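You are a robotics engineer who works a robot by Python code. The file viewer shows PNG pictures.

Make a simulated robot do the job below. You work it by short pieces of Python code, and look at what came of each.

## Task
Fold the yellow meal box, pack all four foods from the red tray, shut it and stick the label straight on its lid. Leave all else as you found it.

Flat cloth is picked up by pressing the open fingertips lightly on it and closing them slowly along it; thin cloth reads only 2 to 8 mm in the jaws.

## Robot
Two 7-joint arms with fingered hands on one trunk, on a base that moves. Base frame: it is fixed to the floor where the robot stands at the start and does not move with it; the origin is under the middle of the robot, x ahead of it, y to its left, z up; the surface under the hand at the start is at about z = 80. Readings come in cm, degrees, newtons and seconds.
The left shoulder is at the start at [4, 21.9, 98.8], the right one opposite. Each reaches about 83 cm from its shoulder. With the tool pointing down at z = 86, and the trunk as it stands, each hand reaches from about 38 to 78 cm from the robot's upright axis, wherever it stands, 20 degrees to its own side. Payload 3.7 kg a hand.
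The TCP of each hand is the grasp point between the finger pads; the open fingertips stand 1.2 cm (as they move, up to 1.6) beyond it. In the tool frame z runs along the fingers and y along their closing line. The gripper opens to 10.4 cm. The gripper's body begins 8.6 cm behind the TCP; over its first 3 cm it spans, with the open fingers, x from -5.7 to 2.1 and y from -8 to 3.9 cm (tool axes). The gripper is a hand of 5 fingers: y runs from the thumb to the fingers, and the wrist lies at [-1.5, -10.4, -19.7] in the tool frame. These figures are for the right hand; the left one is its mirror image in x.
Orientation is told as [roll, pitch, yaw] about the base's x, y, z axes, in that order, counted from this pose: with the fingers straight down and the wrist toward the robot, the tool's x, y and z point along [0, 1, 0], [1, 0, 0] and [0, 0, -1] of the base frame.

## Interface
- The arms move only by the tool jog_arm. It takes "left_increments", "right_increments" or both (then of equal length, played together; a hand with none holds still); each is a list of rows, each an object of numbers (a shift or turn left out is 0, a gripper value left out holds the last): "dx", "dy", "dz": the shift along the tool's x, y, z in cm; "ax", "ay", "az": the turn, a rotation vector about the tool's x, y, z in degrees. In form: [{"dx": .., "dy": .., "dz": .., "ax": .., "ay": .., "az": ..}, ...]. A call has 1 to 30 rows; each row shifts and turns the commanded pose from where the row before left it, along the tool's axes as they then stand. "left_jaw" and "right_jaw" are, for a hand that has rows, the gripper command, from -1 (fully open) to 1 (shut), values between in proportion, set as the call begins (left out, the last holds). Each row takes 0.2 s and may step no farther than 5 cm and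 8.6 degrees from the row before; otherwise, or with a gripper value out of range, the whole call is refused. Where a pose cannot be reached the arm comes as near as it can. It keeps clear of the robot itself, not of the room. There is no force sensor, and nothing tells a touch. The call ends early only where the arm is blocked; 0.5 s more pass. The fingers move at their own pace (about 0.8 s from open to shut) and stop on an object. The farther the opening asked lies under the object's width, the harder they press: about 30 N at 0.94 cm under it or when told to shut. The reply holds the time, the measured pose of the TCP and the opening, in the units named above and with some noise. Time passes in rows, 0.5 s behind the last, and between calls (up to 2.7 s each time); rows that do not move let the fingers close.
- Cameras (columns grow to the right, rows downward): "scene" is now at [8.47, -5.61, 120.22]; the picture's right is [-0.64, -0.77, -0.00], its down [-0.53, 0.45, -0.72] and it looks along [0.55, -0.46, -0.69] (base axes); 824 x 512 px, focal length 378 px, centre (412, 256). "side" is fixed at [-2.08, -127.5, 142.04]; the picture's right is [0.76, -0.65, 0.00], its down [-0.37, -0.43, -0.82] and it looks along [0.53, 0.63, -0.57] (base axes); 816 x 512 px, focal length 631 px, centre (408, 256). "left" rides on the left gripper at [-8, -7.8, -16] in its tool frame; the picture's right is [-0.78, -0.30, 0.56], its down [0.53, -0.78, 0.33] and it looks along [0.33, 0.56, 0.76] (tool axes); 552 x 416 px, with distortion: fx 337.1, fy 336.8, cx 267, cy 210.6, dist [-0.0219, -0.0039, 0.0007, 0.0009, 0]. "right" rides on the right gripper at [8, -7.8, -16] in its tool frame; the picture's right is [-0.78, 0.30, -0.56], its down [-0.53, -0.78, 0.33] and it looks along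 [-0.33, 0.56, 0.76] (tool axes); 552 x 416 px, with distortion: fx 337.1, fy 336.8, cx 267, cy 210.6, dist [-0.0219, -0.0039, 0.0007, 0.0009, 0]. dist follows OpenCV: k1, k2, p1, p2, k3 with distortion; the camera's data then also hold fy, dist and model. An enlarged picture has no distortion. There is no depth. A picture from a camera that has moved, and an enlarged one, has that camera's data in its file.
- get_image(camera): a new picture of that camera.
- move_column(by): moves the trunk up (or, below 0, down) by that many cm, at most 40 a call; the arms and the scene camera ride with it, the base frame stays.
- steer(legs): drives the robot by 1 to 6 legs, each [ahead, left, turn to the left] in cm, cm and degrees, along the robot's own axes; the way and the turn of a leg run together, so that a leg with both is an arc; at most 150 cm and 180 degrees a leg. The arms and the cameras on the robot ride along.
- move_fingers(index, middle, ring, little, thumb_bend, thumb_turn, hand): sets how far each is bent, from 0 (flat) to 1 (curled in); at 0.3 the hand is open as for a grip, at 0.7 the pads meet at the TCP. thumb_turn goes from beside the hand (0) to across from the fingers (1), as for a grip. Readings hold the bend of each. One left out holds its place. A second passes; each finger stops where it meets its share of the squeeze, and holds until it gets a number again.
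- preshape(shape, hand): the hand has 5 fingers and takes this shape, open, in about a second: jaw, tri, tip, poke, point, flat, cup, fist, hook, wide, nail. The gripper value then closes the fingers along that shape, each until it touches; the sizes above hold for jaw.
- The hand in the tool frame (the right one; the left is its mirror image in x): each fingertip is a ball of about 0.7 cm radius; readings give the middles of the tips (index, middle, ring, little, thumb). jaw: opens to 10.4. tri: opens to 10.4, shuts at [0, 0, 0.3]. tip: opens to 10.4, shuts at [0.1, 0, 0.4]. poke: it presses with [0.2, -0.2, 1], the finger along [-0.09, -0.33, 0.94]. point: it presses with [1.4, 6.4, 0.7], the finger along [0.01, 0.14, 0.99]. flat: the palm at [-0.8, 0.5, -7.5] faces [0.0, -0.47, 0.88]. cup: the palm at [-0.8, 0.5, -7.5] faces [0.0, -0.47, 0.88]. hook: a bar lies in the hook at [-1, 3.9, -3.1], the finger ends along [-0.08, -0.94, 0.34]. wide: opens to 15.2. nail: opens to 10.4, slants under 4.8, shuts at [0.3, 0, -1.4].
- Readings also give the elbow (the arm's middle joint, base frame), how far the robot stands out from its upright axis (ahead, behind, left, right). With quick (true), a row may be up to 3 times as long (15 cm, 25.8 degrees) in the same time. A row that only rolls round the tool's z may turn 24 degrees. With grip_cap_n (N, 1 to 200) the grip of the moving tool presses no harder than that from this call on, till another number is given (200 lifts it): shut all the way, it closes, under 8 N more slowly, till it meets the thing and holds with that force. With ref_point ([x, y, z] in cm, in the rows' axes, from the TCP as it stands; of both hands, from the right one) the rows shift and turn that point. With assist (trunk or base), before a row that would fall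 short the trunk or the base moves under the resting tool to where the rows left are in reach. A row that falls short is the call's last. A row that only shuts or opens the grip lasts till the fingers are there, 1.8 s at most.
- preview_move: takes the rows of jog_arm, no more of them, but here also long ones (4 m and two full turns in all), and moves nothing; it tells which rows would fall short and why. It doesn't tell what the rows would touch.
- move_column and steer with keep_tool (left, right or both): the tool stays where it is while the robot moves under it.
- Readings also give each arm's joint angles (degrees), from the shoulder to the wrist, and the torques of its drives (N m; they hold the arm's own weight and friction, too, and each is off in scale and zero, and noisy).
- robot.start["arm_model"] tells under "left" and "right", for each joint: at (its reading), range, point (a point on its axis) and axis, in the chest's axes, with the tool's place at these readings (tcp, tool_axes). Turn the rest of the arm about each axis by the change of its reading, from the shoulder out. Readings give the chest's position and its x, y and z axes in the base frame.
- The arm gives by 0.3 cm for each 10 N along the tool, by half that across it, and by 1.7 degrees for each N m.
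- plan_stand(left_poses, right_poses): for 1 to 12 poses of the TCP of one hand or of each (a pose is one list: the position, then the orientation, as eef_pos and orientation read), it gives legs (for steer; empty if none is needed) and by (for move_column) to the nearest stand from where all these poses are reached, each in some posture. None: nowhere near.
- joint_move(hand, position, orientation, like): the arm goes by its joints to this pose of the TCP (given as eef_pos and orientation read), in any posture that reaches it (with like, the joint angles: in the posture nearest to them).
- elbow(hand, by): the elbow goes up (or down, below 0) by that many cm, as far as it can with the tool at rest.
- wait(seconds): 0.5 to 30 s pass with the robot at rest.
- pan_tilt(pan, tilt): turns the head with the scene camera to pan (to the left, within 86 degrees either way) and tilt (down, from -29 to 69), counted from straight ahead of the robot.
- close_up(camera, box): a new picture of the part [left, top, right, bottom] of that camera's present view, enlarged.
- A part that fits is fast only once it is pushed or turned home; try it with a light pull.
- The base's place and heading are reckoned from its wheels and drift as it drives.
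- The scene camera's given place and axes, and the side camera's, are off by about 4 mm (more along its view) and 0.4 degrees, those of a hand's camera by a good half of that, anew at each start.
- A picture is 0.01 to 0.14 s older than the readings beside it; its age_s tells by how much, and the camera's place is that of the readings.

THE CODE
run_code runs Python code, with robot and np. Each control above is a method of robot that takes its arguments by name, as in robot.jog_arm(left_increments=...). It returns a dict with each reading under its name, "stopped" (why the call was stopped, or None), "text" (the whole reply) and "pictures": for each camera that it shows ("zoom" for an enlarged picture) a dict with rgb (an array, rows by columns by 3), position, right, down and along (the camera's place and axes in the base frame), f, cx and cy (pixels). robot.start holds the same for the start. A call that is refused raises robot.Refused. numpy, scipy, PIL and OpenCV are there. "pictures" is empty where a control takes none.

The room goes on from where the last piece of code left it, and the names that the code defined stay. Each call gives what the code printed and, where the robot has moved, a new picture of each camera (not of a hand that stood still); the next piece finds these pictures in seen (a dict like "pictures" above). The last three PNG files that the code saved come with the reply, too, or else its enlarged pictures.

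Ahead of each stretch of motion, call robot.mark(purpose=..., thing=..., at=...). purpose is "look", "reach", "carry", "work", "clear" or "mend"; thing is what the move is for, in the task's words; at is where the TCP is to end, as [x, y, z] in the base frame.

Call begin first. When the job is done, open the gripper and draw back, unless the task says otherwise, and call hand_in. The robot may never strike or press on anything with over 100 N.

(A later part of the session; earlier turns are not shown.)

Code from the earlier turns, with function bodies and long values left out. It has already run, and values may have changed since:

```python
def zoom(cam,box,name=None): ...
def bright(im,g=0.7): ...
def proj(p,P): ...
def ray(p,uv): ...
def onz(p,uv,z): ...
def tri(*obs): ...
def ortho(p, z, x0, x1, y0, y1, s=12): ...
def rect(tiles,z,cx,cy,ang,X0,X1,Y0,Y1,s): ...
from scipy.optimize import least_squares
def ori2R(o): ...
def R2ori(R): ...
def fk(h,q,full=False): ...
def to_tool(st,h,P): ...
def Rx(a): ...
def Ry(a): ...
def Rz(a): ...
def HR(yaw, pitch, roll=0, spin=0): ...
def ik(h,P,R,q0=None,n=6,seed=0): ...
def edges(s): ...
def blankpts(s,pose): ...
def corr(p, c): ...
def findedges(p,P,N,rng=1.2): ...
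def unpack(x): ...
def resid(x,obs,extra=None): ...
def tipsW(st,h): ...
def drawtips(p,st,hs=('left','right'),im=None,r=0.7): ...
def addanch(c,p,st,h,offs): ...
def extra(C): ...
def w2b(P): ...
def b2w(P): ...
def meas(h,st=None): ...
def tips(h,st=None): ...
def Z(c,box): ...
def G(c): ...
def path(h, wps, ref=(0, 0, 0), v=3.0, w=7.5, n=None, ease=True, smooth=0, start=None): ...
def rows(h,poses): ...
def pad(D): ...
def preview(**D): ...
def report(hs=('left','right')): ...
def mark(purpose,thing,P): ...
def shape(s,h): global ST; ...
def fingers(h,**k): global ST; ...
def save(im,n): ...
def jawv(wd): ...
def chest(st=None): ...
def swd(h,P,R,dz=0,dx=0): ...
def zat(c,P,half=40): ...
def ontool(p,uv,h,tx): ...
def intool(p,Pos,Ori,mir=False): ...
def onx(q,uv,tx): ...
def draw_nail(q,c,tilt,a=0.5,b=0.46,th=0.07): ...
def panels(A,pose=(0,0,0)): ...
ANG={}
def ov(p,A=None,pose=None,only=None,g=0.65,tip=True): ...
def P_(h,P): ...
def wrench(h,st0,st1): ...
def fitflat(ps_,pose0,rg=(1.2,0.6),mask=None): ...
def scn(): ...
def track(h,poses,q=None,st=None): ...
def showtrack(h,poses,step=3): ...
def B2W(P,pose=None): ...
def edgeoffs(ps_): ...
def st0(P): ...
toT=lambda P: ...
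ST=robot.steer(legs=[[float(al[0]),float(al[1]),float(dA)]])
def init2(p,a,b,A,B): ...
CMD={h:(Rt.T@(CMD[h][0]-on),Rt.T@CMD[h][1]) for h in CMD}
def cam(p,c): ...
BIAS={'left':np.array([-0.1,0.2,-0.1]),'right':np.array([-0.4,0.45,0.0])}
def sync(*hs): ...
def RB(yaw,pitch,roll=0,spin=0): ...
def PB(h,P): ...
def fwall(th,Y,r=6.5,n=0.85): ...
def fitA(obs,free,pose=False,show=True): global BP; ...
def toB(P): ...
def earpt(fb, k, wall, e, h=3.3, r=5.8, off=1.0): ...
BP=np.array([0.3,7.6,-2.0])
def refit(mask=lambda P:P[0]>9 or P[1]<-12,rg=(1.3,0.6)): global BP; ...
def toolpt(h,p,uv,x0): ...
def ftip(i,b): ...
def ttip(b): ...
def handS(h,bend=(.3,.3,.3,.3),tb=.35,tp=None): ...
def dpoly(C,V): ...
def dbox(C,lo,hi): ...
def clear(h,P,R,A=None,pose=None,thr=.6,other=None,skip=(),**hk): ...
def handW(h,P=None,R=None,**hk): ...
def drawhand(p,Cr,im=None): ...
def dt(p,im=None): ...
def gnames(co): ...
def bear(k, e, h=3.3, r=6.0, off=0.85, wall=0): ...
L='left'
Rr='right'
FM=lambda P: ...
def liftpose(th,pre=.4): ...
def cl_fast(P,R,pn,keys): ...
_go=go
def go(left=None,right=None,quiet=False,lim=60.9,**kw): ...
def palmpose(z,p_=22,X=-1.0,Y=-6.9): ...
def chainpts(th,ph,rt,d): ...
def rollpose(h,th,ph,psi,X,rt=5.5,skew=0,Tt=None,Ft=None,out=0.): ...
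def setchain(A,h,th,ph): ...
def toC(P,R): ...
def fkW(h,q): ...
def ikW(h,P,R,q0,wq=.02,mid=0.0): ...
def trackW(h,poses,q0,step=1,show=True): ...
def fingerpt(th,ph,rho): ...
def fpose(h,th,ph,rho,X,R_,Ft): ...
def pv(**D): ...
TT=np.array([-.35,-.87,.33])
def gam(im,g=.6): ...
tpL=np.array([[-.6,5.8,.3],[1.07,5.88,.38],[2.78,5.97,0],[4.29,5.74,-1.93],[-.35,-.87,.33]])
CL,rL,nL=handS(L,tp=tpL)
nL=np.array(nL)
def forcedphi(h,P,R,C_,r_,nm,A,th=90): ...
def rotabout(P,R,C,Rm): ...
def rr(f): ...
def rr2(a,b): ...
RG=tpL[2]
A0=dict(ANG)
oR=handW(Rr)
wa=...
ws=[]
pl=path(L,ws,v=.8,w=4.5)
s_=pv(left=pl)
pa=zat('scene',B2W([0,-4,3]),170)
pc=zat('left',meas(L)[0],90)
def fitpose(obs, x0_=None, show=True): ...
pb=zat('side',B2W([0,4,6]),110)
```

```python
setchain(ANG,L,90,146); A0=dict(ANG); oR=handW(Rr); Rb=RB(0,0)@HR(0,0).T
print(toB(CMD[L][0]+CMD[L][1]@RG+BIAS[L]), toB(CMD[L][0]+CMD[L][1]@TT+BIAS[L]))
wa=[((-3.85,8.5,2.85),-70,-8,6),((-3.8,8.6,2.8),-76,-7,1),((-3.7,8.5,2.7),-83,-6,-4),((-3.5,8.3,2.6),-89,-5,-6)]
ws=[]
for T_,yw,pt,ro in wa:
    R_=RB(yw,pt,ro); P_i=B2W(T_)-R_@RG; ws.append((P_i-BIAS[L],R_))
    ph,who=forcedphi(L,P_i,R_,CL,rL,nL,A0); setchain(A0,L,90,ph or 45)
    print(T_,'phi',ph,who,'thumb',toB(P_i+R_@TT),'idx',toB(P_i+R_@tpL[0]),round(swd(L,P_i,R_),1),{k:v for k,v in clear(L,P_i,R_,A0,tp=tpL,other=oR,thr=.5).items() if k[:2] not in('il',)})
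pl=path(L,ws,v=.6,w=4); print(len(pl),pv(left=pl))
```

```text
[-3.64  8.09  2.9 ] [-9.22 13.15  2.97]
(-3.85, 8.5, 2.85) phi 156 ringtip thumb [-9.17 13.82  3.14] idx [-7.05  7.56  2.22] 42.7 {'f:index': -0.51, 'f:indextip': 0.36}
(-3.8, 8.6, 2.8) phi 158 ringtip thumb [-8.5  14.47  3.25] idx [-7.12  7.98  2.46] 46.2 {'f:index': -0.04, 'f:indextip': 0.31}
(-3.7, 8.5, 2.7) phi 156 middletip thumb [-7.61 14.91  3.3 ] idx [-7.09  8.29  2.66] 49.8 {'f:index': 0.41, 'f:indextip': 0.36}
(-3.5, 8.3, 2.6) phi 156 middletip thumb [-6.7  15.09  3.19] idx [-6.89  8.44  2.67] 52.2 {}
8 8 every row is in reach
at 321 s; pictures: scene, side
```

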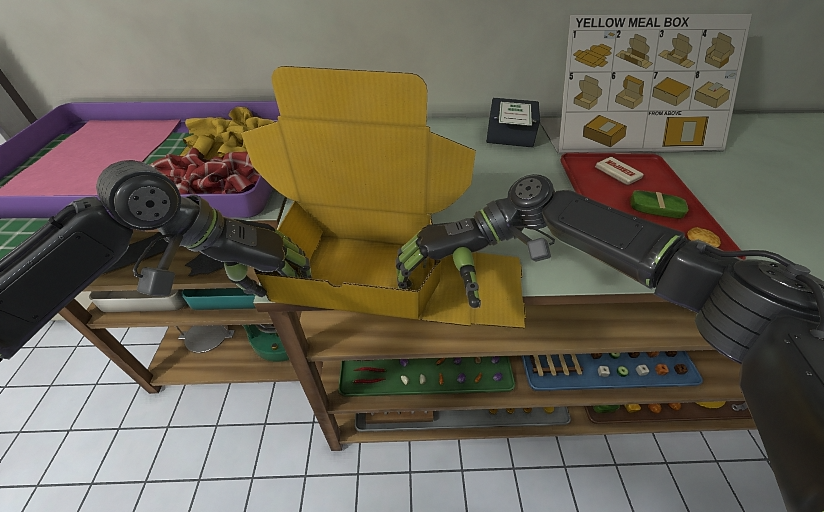

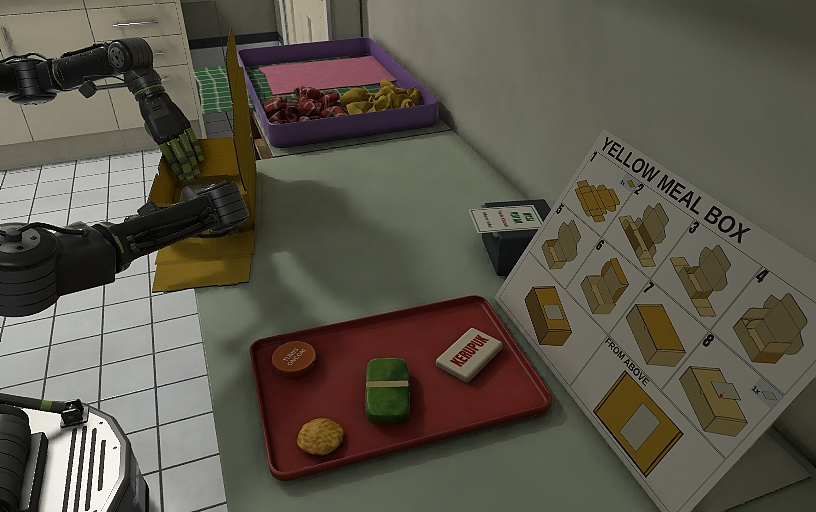

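```python
wa=[((-3.85,8.45,2.8),-69,-8,2),((-3.85,8.7,2.75),-75,-7,-2),((-3.75,8.5,2.7),-83,-6,-5),((-3.5,8.2,2.6),-89,-5,-6)]
ws=[(PB(L,T_)-RB(yw,pt,ro)@RG,RB(yw,pt,ro)) for T_,yw,pt,ro in wa]
pl=path(L,ws,v=.6,w=4)
mark('mend','left double wall of the yellow meal box',pl[-1][0])
r_=go(left=pl)
setchain(ANG,L,90,154)
print([toB(t_) for t_ in tips(L)],ST['left_fingertips']); print([toB(t_) for t_ in tips(Rr)])
pa=zat('scene',B2W([0,2,6]),170); save(ov(pa),'a.png')
pb=zat('side',B2W([0,10,5]),65); save(ov(pb),'b.png')
pc=zat('left',meas(L)[0],120); save(ov(pc,only=['f','sl']),'c.png')
```

```text
left tcp [-2.58 23.66  3.27] err [ 0.07 -0.08 -0.14] [-0.2  0.2 -0.3] w 4.19 q [63.3, 38.7, -48.1, 70.5, 94.9, -100.5, -68.4] elb [-25.  41.  17.]
    tips [[-3.86, 18.24, 2.5], [-2.58, 17.75, 2.27], [-0.96, 17.34, 2.39], [1.01, 16.79, 4.35], [-3.09, 23.88, 3.5]] tq [13.3, 3.69, 5.38, 2.7, 0.4, -0.01, 0.22]
[array([-6.6 ,  8.41,  2.5 ]), array([-5.26,  8.15,  2.27]), array([-3.59,  8.03,  2.39]), array([-1.55,  7.85,  4.35]), array([-6.86, 14.09,  3.5 ])] [[-0.26, 5.6, 0.34], [1.1, 5.88, 0.4], [2.74, 5.99, 0.1], [4.56, 6.02, -2.08], [-0.56, -0.15, -0.16]]
[array([-4.04, -8.8 ,  1.59]), array([-2.51, -9.3 ,  1.16]), array([-0.73, -8.66,  1.19]), array([ 0.94, -8.46,  2.07]), array([-10.47, -19.84,   8.66])]
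at 324 s; pictures: scene, left, side, a.png, b.png, c.png
```

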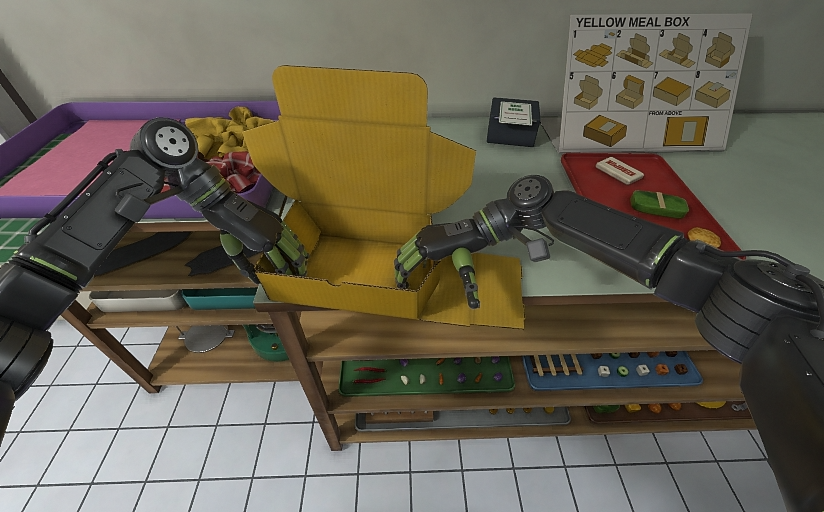

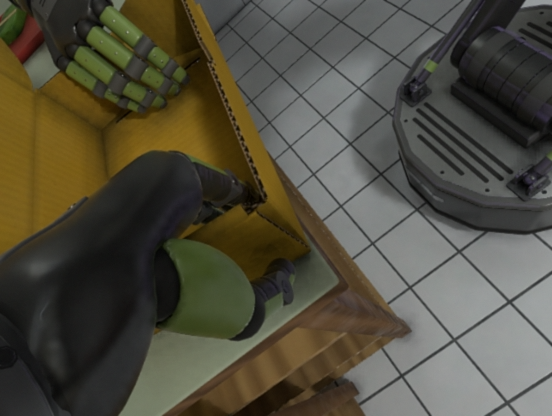

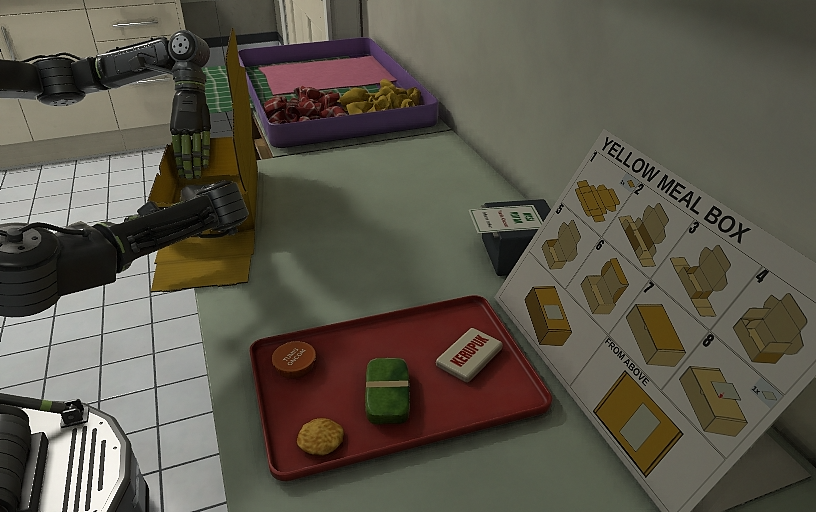

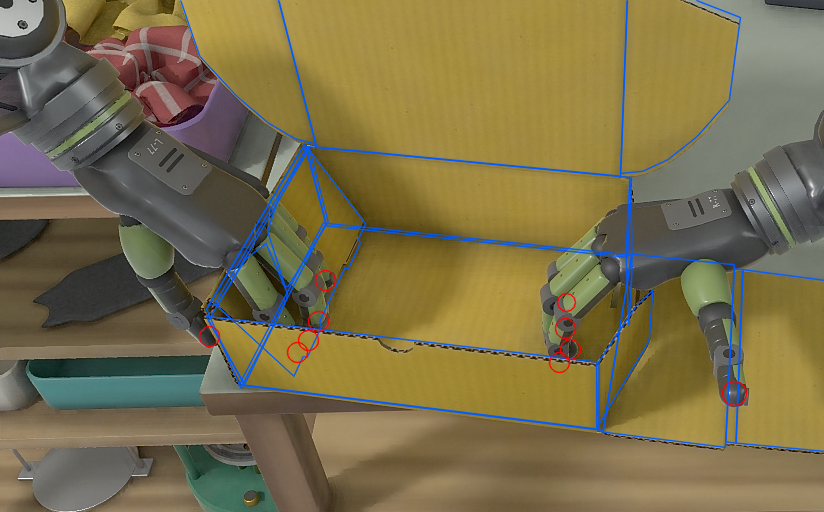

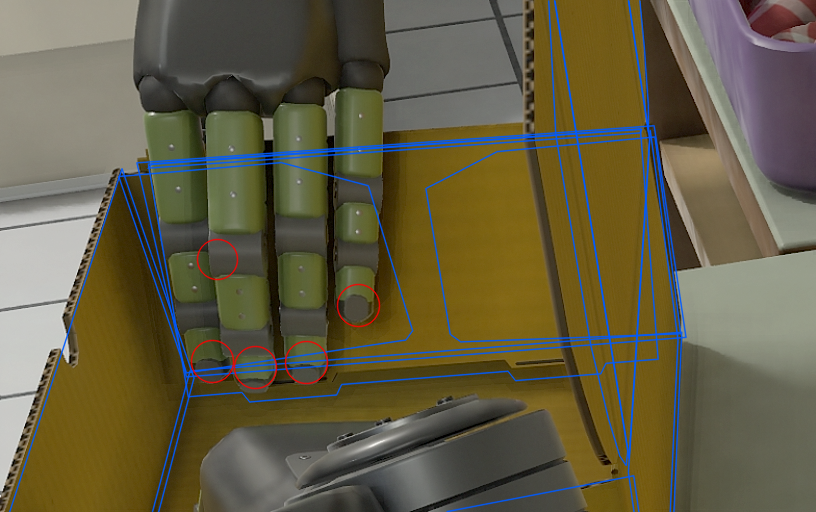

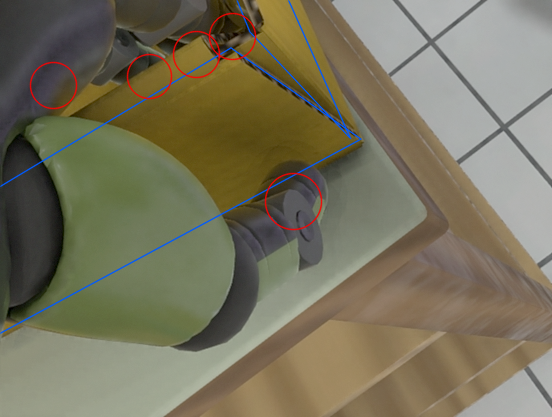

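```python
mark('work','left double wall of the yellow meal box',CMD[L][0])
r_=fingers(L,index=.68,middle=.68,ring=.68,thumb_bend=.92)
print(r_['text'][:200]); print([l_ for l_ in r_['text'].split('\n') if 'lick' in l_ or 'hear' in l_ or 'sound' in l_]); print(list(r_.keys()))
r_=robot.wait(seconds=1.); ST.update(r_); report()
print([l_ for l_ in r_['text'].split('\n') if 'lick' in l_ or 'hear' in l_ or 'sound' in l_])
setchain(ANG,L,90,180)
print([toB(t_) for t_ in tips(L)],ST['left_fingertips'],ST['left_bend'])
pa=zat('scene',B2W([0,2,6]),170); save(ov(pa),'a.png')
pb=zat('side',B2W([0,10,5]),65); save(ov(pb),'b.png'); save(gam(pb['rgb']),'c.png')
```

```text
left [0.45, 0.46, 0.5, 0.29, 0.94, 0.56] [[-1.0, 3.56, 0.67], [1.5, 3.63, 0.81], [3.09, 3.24, 0.34], [4.52, 5.83, -2.1], [-2.56, 1.82, -1.65]]
Traceback (most recent call last):
  File "code146", line 4, in <module>
    print(r_['text'][:200]); print([l_ for l_ in r_['text'].split('\n') if 'lick' in l_ or 'hear' in l_ or 'sound' in l_]); print(list(r_.keys()))
          ~~^^^^^^^^
TypeError: 'NoneType' object is not subscriptable
at 325 s; pictures: scene, left, side
```

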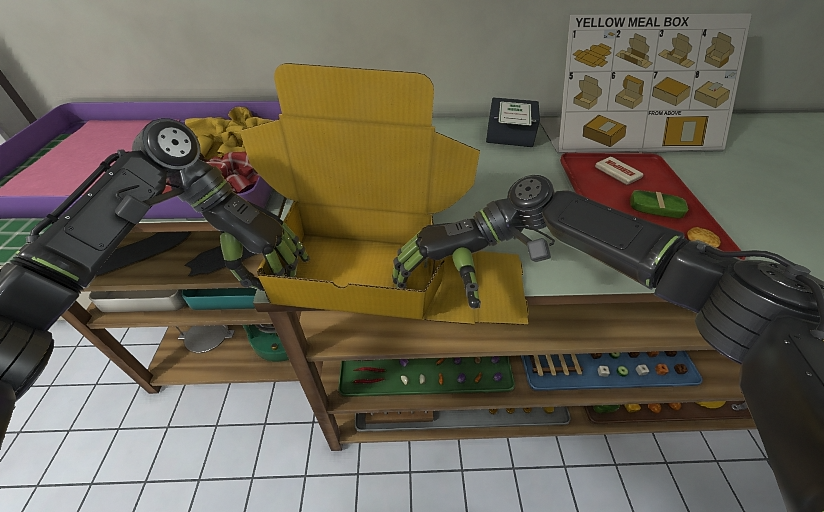

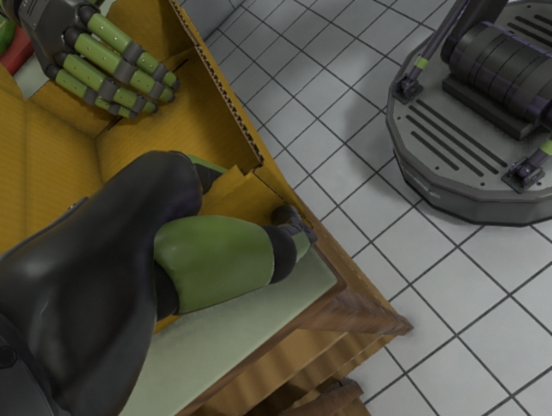

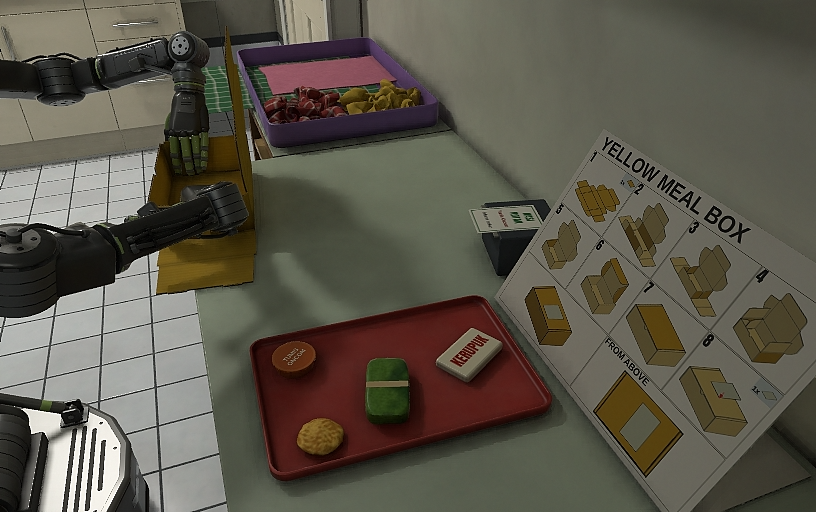

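```python
print(ST.get('text','')[-1500:] if 'text' in ST else list(ST.keys()))
r_=robot.wait(seconds=.5); ST.update(r_); report()
print([k for k in r_.keys()])
setchain(ANG,L,90,180)
print([toB(t_) for t_ in tips(L)],ST['left_fingertips'],ST['left_bend'])
pa=zat('scene',B2W([0,2,6]),170); save(ov(pa),'a.png')
pb=zat('side',B2W([0,10,5]),65); save(ov(pb),'b.png'); save(gam(pb['rgb']),'c.png')
```

```text
clock: 325.0
left_eef_pos: [40.17, -3.9, 83.24]
left_orientation: [-5.6, 5.1, -122.6]
left_gripper_width: 1.83
left_shape: fingers
left_bend: [0.45, 0.46, 0.5, 0.29, 0.94, 0.56]
left_fingertips: [[-1.0, 3.56, 0.67], [1.5, 3.63, 0.81], [3.09, 3.24, 0.34], [4.52, 5.83, -2.1], [-2.56, 1.82, -1.65]]
left_joint angles: [63.3, 38.5, -48.4, 70.7, 94.8, -101.0, -70.4]
left_joint torques: [15.67, 4.35, 6.54, 1.04, 0.24, 0.79, 1.24]
left_elbow: [25.53, 19.99, 97.4]
right_eef_pos: [30.3, -27.88, 80.69]
right_orientation: [11.4, -23.0, 70.3]
right_gripper_width: 13.06
right_shape: fingers
right_bend: [0.5, 0.49, 0.55, 0.54, 0.34, 0.02]
right_fingertips: [[0.57, 3.31, 0.42], [-0.69, 3.32, 0.59], [-2.82, 2.78, 0.02], [-4.16, 2.93, -1.21], [10.81, -2.82, -7.99]]
right_joint angles: [71.9, 27.9, -83.4, 65.6, 137.9, -63.7, -73.1]
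right_joint torques: [11.68, 0.34, -0.15, 0.28, -1.45, -0.45, 0.34]
right_elbow: [1.39, -52.08, 98.84]
trunk travel left (down, up): [-31.5, 15.7]
robot x, y, heading: [-15.04, -7.72, -21.8]
stands out: [60.5, 39.2, 48.1, 41.9]
chest position: [-15.2, -7.52, 107.67]
chest axes: [[0.9286, -0.371, -0.0005], [0.371, 0.9286, -0.0004], [0.0006, 0.0002, 1.0]]
head pan, tilt: [-0.1, 45.9]
left tcp [-2.72 23.51  3.22] err [-0.07 -0.23 -0.19] [ 0.  -0.5 -2.9] w 1.91 q [63.4, 38.4, -48.5, 70.6, 94.7, -101.2, -70.6] elb [-25.  41.  17.]
    tips [[-4.57, 20.19, 2.25], [-2.12, 19.76, 1.95], [-0.45, 19.75, 2.3], [0.62, 16.61, 4.31], [-5.67, 22.02, 4.96]] tq [15.9, 4.18, 6.6, 1.3, 0.18, 0.91, 1.31]
right tcp [-3.76 -2.41  0.69] err [0.14 0.16 0.95] [ 0.8 -1.8  0.2] w 13.03 q [71.8, 27.9, -83.3, 65.5, 138.0, -63.9, -73.2] elb [-23. -35.  19.]
    tips [[-4.42, 0.75, 1.72], [-3.26, 0.9, 1.24], [-1.03, 0.36, 1.08], [0.54, 0.17, 2.19], [-12.74, -8.99, 8.73]] tq [11.86, -0.18, -0.2, 0.15, -1.53, -0.28, 0.3]
['stopped', 'text', 'clock', 'left_eef_pos', 'left_orientation', 'left_gripper_width', 'left_shape', 'left_bend', 'left_fingertips', 'left_joint angles', 'left_joint torques', 'left_elbow', 'right_eef_pos', 'right_orientation', 'right_gripper_width', 'right_shape', 'right_bend', 'right_fingertips', 'right_joint angles', 'right_joint torques', 'right_elbow', 'trunk travel left (down, up)', 'robot x, y, heading', 'stands out', 'chest position', 'chest axes', 'head pan, tilt', 'pictures']
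[array([-7.66, 10.19,  2.25]), array([-5.16, 10.21,  1.95]), array([-3.52, 10.5 ,  2.3 ]), array([-1.91,  7.6 ,  4.31]), array([-9.06, 11.8 ,  4.96])] [[-1.01, 3.72, 0.74], [1.5, 3.63, 0.81], [3.09, 3.24, 0.34], [4.6, 5.88, -2.07], [-2.72, 1.94, -1.67]] [0.45, 0.46, 0.5, 0.28, 0.95, 0.54]
at 326 s; pictures: scene, side, a.png, b.png, c.png
```

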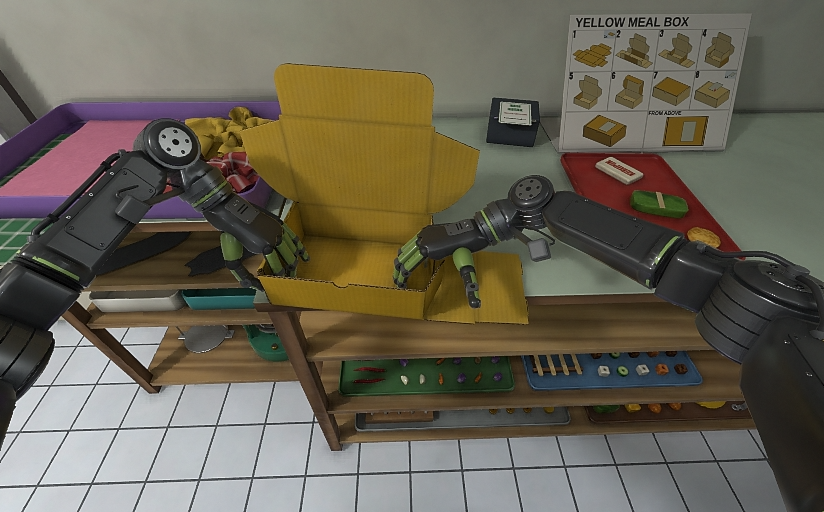

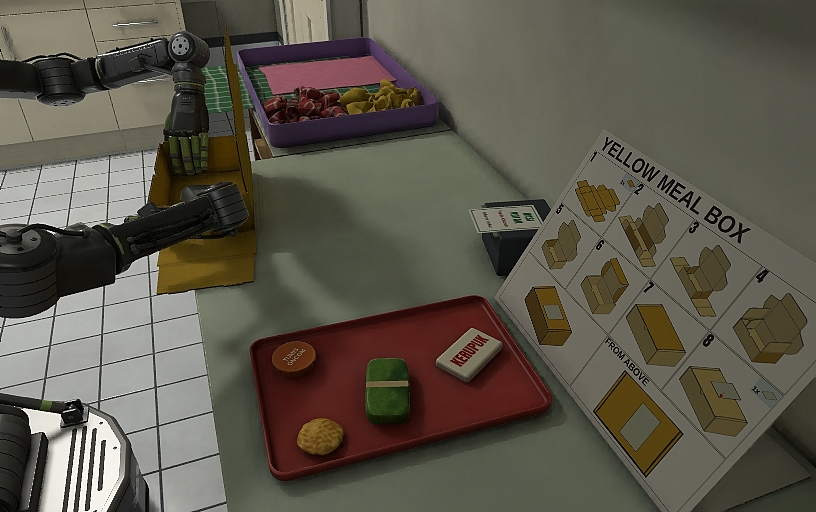

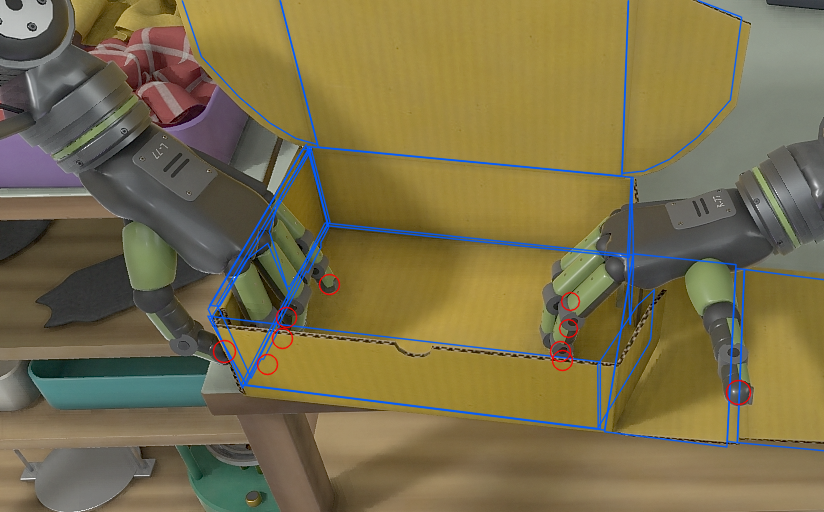

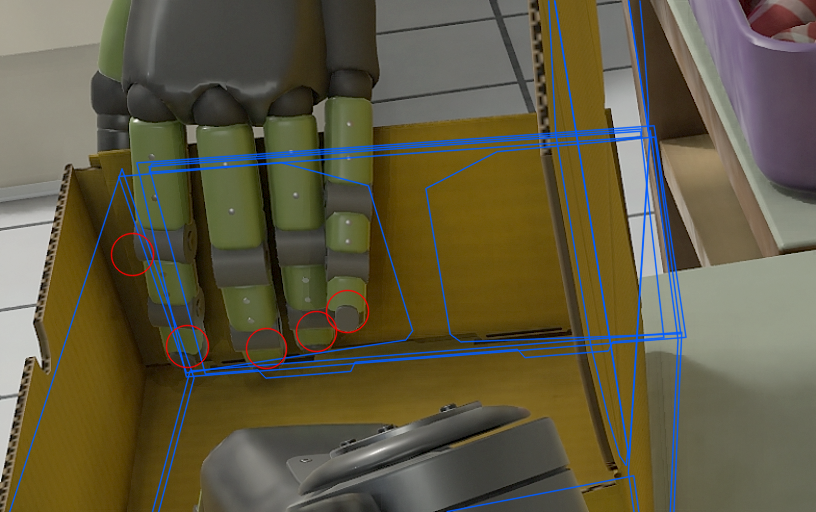

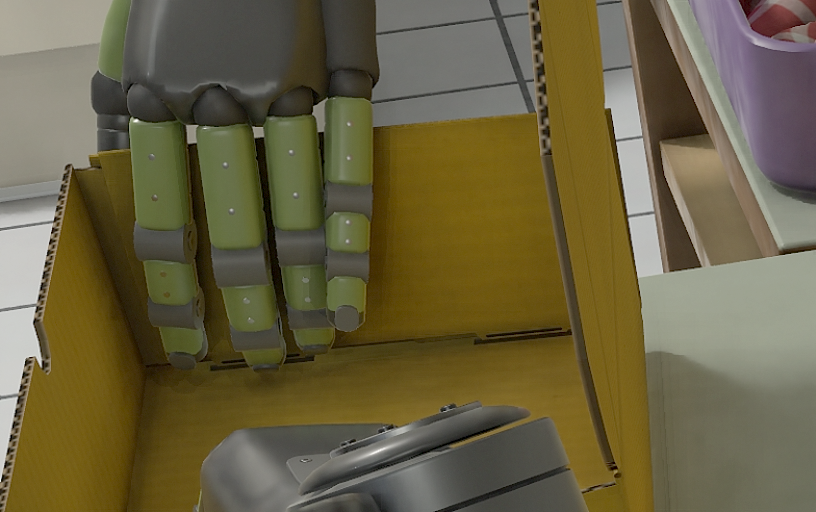

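```python
pa=zat('side',B2W([3,11,1]),22); save(gam(pa['rgb'],.55),'a.png')
pb=zat('right',B2W([1,11,3]),70); save(gam(pb['rgb'],.5),'b.png')
pc=zat('left',B2W([-8,12,5]),90); save(gam(pc['rgb'],.6),'c.png')
```

```text
at 326 s; pictures: a.png, b.png, c.png
```

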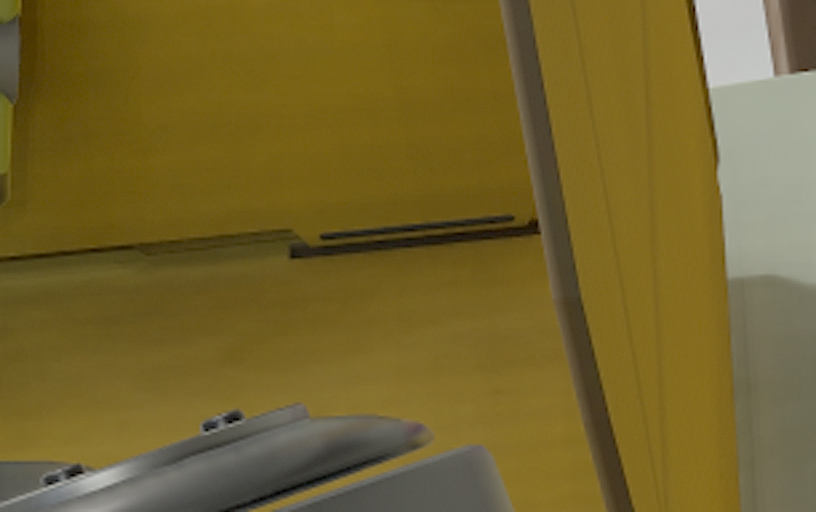

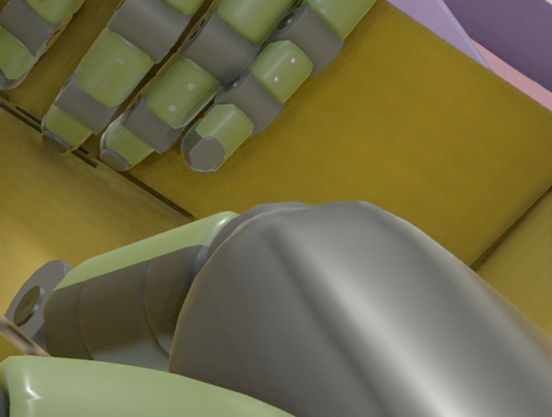

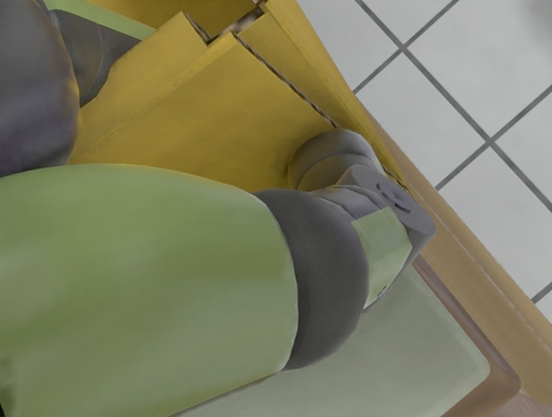

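```python
pa=zat('scene',B2W([0,-4,3]),170); pb=zat('side',B2W([-2,-18,0]),80); pc=zat('side',B2W([0,10,5]),65)
save(pa['rgb'],'a.png'); save(pb['rgb'],'b.png')
pd_=zat('scene',B2W([-8,12,3]),40); save(gam(pd_['rgb']),'c.png')
```

```text
at 326 s; pictures: a.png, b.png, c.png
```

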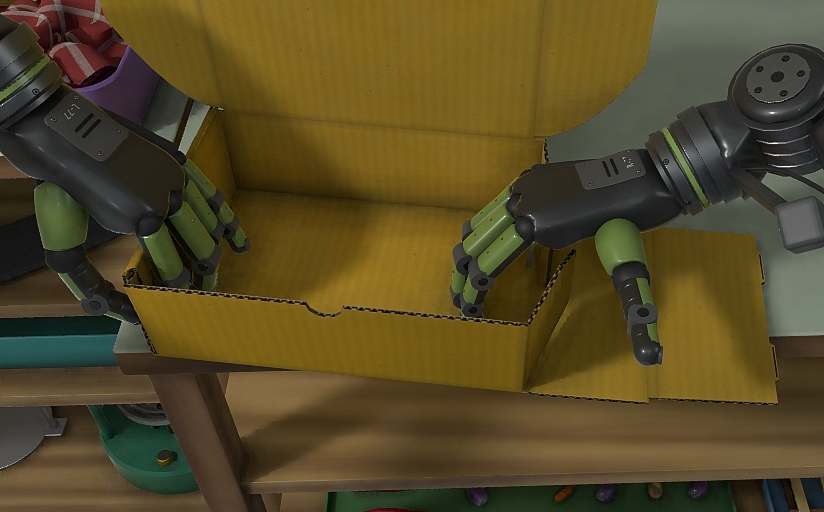

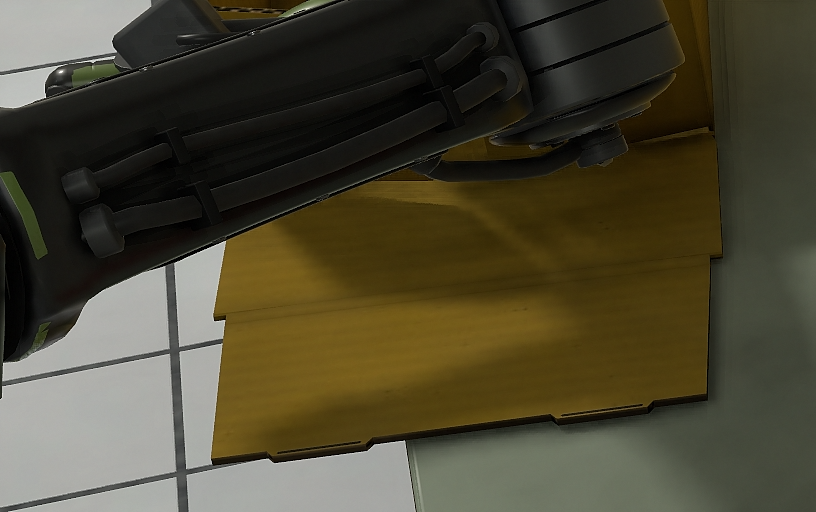

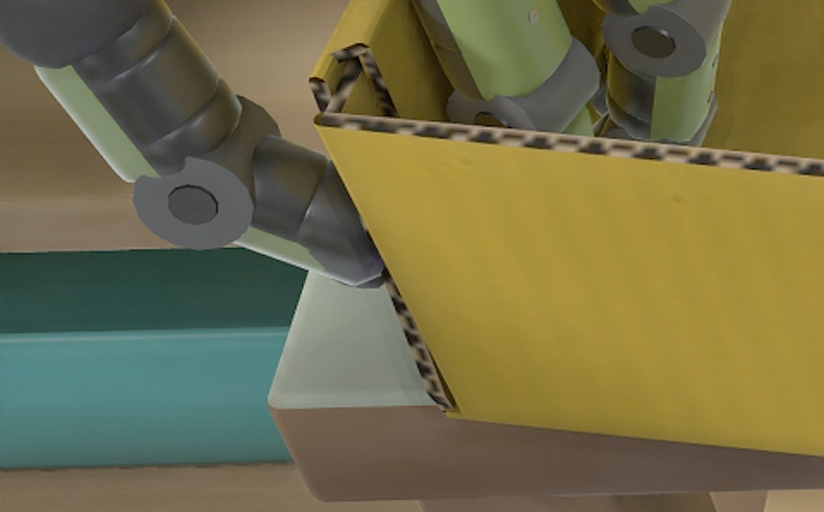

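```python
BP[:]=fitpose([(pb,(212,459),[-7.6,-28.47,.28]),(pb,(708,397),[7.6,-28.47,.28]),(pb,(214,316),[-8.33,-20.4,.28]),(pb,(722,255),[8.33,-20.4,.28]),(pa,(777,402),[-7.6,-28.47,.28]),(pa,(526,391),[-8.33,-12.2,0])])
print('front-left foot',toB(tri((pd_,(447,415)),(pc,(146,366)))[0] if isinstance(tri((pd_,(447,415)),(pc,(146,366))),tuple) else tri((pd_,(447,415)),(pc,(146,366)))))
for z_ in (0,.5,1): print(z_,toB(onz(pd_,(447,415),z_)))
def tri2(*o):
    t_=tri(*o); return toB(t_[0] if isinstance(t_,tuple) else t_)
print('front wall top left',tri2((pd_,(318,120)),(pc,(68,166))))
print('side wall top front',tri2((pd_,(314,80)),(pc,(90,157))))
print([toB(t_) for t_ in tips(L)]); print([toB(t_) for t_ in tips(Rr)])
save(ov(pa),'a.png'); save(ov(pc),'b.png')
```

```text
pose [ 0.68  8.48 -7.99] res cm [ 0.01  0.05  0.05  0.01  0.05  0.05  0.18  0.03  0.07  0.15 -0.18  0.15]
front-left foot [-8.53 12.23  0.97]
0 [-7.9  12.72  0.  ]
0.5 [-8.25 12.45  0.5 ]
1 [-8.6  12.17  1.  ]
front wall top left [-9.29 11.64  8.66]
side wall top front [-8.63 11.94  8.75]
[array([-6.83, 10.87,  2.25]), array([-4.34, 10.78,  1.95]), array([-2.69, 11.01,  2.3 ]), array([-1.19,  8.04,  4.31]), array([-8.17, 12.53,  4.96])]
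[array([-3.97, -8.37,  1.72]), array([-2.85, -8.05,  1.24]), array([-0.57, -8.28,  1.08]), array([ 1.02, -8.25,  2.19]), array([-10.87, -19.16,   8.73])]
at 326 s; pictures: a.png, b.png
```

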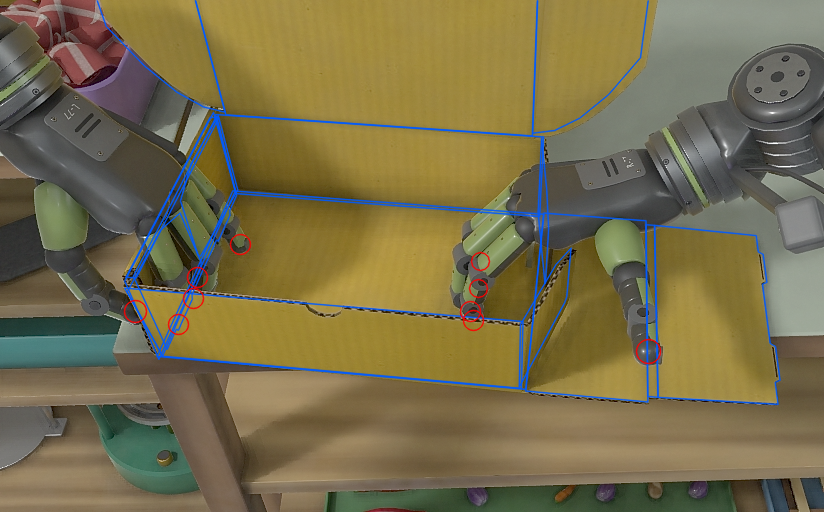

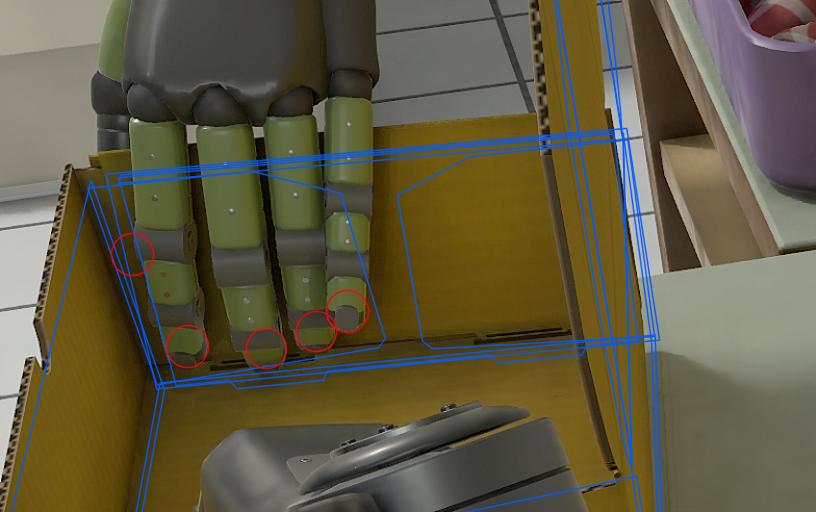

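```python
import inspect
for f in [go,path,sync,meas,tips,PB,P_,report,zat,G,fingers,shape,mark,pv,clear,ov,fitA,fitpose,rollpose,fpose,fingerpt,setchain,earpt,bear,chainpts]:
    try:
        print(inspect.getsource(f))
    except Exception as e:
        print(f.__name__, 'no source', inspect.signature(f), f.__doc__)
```

```text
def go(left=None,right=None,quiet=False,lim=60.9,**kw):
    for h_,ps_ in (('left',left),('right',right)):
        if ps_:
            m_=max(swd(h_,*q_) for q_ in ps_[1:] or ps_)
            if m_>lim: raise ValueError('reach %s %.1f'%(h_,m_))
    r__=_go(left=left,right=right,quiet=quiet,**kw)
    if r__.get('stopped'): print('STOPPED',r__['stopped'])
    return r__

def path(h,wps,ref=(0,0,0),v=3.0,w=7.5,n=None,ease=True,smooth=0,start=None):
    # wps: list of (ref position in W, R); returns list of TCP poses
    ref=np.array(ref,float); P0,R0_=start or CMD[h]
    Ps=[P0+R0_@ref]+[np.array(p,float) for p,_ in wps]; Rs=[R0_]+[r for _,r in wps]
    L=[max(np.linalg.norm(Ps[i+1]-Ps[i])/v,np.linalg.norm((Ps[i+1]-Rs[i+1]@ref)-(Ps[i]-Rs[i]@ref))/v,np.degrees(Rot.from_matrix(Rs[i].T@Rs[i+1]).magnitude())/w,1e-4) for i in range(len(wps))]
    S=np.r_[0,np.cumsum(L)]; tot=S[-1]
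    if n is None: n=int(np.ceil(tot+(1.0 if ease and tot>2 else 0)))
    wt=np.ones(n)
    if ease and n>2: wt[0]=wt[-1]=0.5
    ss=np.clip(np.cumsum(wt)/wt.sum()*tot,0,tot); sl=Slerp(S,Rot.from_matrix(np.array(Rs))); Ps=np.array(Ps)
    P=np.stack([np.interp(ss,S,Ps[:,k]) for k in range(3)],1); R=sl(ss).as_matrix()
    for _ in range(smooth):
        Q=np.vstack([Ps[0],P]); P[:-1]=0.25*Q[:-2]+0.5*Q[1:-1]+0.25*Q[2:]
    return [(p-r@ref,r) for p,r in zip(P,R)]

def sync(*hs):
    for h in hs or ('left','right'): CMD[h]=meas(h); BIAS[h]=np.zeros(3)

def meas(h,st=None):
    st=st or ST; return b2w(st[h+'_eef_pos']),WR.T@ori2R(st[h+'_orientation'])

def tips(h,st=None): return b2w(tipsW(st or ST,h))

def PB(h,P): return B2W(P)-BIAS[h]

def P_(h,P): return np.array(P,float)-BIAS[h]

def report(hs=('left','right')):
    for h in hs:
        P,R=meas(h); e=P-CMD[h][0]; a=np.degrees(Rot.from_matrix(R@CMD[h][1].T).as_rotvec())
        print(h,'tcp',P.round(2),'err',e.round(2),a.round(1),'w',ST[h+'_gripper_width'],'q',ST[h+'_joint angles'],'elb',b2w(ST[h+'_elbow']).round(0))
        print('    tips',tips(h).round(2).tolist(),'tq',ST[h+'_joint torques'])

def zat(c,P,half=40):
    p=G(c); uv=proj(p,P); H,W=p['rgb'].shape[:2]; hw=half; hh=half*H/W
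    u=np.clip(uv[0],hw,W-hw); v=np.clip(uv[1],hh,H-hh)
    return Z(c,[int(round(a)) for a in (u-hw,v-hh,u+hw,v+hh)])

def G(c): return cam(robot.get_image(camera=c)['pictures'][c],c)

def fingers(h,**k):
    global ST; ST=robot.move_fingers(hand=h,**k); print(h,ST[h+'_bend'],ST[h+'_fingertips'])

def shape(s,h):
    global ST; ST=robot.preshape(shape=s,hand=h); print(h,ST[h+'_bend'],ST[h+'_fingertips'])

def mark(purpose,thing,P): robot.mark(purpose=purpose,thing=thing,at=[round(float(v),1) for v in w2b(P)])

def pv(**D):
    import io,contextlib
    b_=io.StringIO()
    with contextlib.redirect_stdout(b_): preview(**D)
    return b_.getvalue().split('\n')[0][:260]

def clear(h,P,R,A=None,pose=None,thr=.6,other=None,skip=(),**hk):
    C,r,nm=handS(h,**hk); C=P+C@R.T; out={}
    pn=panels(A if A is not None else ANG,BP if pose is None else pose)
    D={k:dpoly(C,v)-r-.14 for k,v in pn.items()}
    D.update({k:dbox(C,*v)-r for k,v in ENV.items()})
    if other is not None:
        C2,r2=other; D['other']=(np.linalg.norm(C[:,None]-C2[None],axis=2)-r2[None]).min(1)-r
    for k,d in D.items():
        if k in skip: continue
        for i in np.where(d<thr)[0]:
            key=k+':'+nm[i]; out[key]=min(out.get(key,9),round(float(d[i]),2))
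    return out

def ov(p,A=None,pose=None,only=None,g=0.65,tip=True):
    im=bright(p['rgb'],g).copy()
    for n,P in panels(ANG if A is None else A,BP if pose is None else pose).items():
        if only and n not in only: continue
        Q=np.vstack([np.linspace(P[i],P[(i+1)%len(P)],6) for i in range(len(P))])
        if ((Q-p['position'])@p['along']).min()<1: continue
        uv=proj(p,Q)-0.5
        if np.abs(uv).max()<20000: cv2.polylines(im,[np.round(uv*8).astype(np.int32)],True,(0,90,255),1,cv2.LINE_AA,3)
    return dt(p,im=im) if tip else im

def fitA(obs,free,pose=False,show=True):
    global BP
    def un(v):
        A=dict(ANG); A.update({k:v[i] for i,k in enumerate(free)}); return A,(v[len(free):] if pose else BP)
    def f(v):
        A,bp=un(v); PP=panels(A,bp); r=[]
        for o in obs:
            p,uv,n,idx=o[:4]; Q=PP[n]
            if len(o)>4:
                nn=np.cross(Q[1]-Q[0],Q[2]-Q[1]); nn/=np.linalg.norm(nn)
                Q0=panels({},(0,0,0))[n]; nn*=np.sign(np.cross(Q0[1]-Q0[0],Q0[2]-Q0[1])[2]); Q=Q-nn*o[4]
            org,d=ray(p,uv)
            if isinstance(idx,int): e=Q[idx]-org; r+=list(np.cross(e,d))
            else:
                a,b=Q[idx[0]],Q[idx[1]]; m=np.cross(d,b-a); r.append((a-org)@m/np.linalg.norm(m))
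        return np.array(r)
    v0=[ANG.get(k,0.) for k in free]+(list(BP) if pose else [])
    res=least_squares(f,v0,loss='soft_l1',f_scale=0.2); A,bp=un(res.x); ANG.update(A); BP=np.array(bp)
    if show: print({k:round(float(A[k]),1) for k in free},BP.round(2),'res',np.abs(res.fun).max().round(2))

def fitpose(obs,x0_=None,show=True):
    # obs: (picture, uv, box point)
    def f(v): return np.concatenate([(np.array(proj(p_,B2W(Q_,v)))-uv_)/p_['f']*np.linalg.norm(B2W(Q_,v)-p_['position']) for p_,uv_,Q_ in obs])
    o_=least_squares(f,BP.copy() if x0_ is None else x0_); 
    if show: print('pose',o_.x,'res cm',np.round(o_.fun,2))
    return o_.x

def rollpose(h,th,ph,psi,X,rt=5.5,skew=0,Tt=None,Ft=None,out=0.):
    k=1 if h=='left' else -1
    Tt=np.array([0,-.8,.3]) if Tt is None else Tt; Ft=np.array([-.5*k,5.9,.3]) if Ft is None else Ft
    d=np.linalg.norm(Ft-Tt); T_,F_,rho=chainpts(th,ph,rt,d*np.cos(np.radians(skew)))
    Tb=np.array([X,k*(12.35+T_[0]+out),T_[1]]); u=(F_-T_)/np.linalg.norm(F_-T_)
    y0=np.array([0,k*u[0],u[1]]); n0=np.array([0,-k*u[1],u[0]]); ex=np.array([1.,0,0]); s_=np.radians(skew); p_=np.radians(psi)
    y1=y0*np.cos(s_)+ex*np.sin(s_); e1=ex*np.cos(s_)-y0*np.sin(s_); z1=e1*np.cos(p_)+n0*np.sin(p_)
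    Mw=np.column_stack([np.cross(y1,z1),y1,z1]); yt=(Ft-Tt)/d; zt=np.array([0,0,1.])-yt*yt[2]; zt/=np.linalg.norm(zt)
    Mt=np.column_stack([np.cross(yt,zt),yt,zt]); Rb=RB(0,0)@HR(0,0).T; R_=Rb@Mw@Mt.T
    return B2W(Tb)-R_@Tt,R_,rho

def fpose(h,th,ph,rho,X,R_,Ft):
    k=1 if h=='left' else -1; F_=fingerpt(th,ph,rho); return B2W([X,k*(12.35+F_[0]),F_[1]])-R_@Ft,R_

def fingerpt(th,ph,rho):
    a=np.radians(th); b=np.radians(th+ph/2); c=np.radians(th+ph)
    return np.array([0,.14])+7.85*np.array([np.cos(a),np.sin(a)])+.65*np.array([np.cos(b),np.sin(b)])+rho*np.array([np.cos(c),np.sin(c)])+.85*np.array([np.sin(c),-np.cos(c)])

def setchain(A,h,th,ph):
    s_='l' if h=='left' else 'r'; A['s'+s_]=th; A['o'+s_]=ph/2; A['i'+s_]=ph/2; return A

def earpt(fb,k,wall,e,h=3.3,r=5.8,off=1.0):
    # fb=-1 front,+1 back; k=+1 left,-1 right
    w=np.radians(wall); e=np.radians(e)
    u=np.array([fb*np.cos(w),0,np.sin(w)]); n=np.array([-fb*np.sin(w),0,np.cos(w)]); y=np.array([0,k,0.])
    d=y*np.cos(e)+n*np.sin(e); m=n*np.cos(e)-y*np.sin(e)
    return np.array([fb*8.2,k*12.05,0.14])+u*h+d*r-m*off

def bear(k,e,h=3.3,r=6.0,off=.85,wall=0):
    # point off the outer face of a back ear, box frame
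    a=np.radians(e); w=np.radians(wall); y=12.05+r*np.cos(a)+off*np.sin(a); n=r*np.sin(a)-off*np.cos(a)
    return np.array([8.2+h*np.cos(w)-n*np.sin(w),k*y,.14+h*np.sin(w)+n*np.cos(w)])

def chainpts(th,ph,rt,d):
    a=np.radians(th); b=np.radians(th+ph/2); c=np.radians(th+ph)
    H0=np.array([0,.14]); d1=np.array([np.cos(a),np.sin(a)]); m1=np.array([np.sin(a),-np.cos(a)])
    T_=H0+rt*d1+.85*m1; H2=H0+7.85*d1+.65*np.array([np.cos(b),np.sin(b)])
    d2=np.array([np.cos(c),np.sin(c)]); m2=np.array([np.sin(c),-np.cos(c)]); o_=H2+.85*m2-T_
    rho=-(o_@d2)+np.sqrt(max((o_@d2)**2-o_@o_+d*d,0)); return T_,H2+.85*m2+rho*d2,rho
at 326 s; pictures: none, as the robot has not moved
```

```python
report()
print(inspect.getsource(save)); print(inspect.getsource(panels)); print(ANG,BP); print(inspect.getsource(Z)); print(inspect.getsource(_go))
ps=G('scene'); pd_=G('side'); pl=G('left'); pr=G('right')
z1=zat('side',B2W([0,0,4]),110)
z2=zat('scene',B2W([0,0,4]),190)
save(z1['rgb']); save(z2['rgb']); save(np.hstack([pl['rgb'],pr['rgb']]))
```

```text
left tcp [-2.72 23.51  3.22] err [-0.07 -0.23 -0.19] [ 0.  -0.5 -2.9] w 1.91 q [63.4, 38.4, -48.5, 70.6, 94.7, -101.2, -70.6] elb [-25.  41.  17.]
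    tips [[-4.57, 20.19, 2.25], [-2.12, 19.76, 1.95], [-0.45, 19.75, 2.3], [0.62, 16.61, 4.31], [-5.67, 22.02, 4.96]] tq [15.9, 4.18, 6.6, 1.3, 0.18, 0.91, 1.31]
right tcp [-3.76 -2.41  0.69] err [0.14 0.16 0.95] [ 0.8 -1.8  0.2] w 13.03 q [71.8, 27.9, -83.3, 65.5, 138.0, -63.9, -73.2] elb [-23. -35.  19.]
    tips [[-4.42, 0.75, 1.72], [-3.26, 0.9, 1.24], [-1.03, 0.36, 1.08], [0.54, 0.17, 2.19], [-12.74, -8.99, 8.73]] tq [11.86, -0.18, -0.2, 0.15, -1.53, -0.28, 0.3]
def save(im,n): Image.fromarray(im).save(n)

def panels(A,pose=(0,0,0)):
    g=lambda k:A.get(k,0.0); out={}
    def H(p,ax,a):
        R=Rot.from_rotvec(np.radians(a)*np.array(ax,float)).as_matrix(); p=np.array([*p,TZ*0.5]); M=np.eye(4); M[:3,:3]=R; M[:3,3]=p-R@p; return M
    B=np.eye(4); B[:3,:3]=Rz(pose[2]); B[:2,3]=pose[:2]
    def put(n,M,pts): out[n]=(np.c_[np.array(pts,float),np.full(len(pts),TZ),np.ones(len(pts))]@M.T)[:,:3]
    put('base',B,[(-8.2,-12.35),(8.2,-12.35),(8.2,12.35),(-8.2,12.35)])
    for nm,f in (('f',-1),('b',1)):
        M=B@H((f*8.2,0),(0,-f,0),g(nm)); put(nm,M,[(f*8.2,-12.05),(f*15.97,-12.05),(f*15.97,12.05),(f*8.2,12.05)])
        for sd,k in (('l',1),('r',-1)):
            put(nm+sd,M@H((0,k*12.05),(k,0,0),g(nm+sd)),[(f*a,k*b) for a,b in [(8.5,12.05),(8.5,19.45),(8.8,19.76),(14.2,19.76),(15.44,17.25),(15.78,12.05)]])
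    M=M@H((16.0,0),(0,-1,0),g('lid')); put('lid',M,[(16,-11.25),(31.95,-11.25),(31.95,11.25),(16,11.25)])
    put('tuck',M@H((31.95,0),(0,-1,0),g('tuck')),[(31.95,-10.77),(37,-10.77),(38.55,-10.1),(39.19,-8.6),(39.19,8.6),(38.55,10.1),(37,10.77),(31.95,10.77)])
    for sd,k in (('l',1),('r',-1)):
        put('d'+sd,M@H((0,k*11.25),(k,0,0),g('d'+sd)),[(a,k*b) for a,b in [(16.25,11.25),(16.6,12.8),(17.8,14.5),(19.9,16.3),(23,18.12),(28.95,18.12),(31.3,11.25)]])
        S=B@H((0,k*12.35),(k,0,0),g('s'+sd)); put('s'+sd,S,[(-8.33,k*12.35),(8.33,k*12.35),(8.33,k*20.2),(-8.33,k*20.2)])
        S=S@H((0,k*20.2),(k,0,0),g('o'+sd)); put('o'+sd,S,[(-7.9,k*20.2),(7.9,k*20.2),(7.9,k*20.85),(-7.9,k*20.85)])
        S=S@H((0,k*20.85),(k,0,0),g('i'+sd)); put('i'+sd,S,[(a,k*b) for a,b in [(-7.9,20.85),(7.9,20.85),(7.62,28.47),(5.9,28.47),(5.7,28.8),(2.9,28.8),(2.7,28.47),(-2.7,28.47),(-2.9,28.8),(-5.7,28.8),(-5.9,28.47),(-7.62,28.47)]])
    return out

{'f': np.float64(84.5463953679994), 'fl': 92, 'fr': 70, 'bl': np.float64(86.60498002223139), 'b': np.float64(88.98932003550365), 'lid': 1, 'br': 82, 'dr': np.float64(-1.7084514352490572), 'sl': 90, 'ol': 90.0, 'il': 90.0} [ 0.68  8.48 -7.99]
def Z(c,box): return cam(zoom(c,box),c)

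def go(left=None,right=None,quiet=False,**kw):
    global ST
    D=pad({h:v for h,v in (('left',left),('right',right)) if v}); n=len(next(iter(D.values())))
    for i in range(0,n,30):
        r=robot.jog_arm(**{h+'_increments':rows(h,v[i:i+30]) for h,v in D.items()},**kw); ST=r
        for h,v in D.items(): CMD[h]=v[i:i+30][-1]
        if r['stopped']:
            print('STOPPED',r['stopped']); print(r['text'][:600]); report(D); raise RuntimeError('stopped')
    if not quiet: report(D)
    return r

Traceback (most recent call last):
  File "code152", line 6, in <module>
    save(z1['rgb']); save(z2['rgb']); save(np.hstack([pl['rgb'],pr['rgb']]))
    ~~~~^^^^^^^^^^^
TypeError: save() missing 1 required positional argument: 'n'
at 326 s; pictures: 670_zoom.png, 672_zoom.png
```

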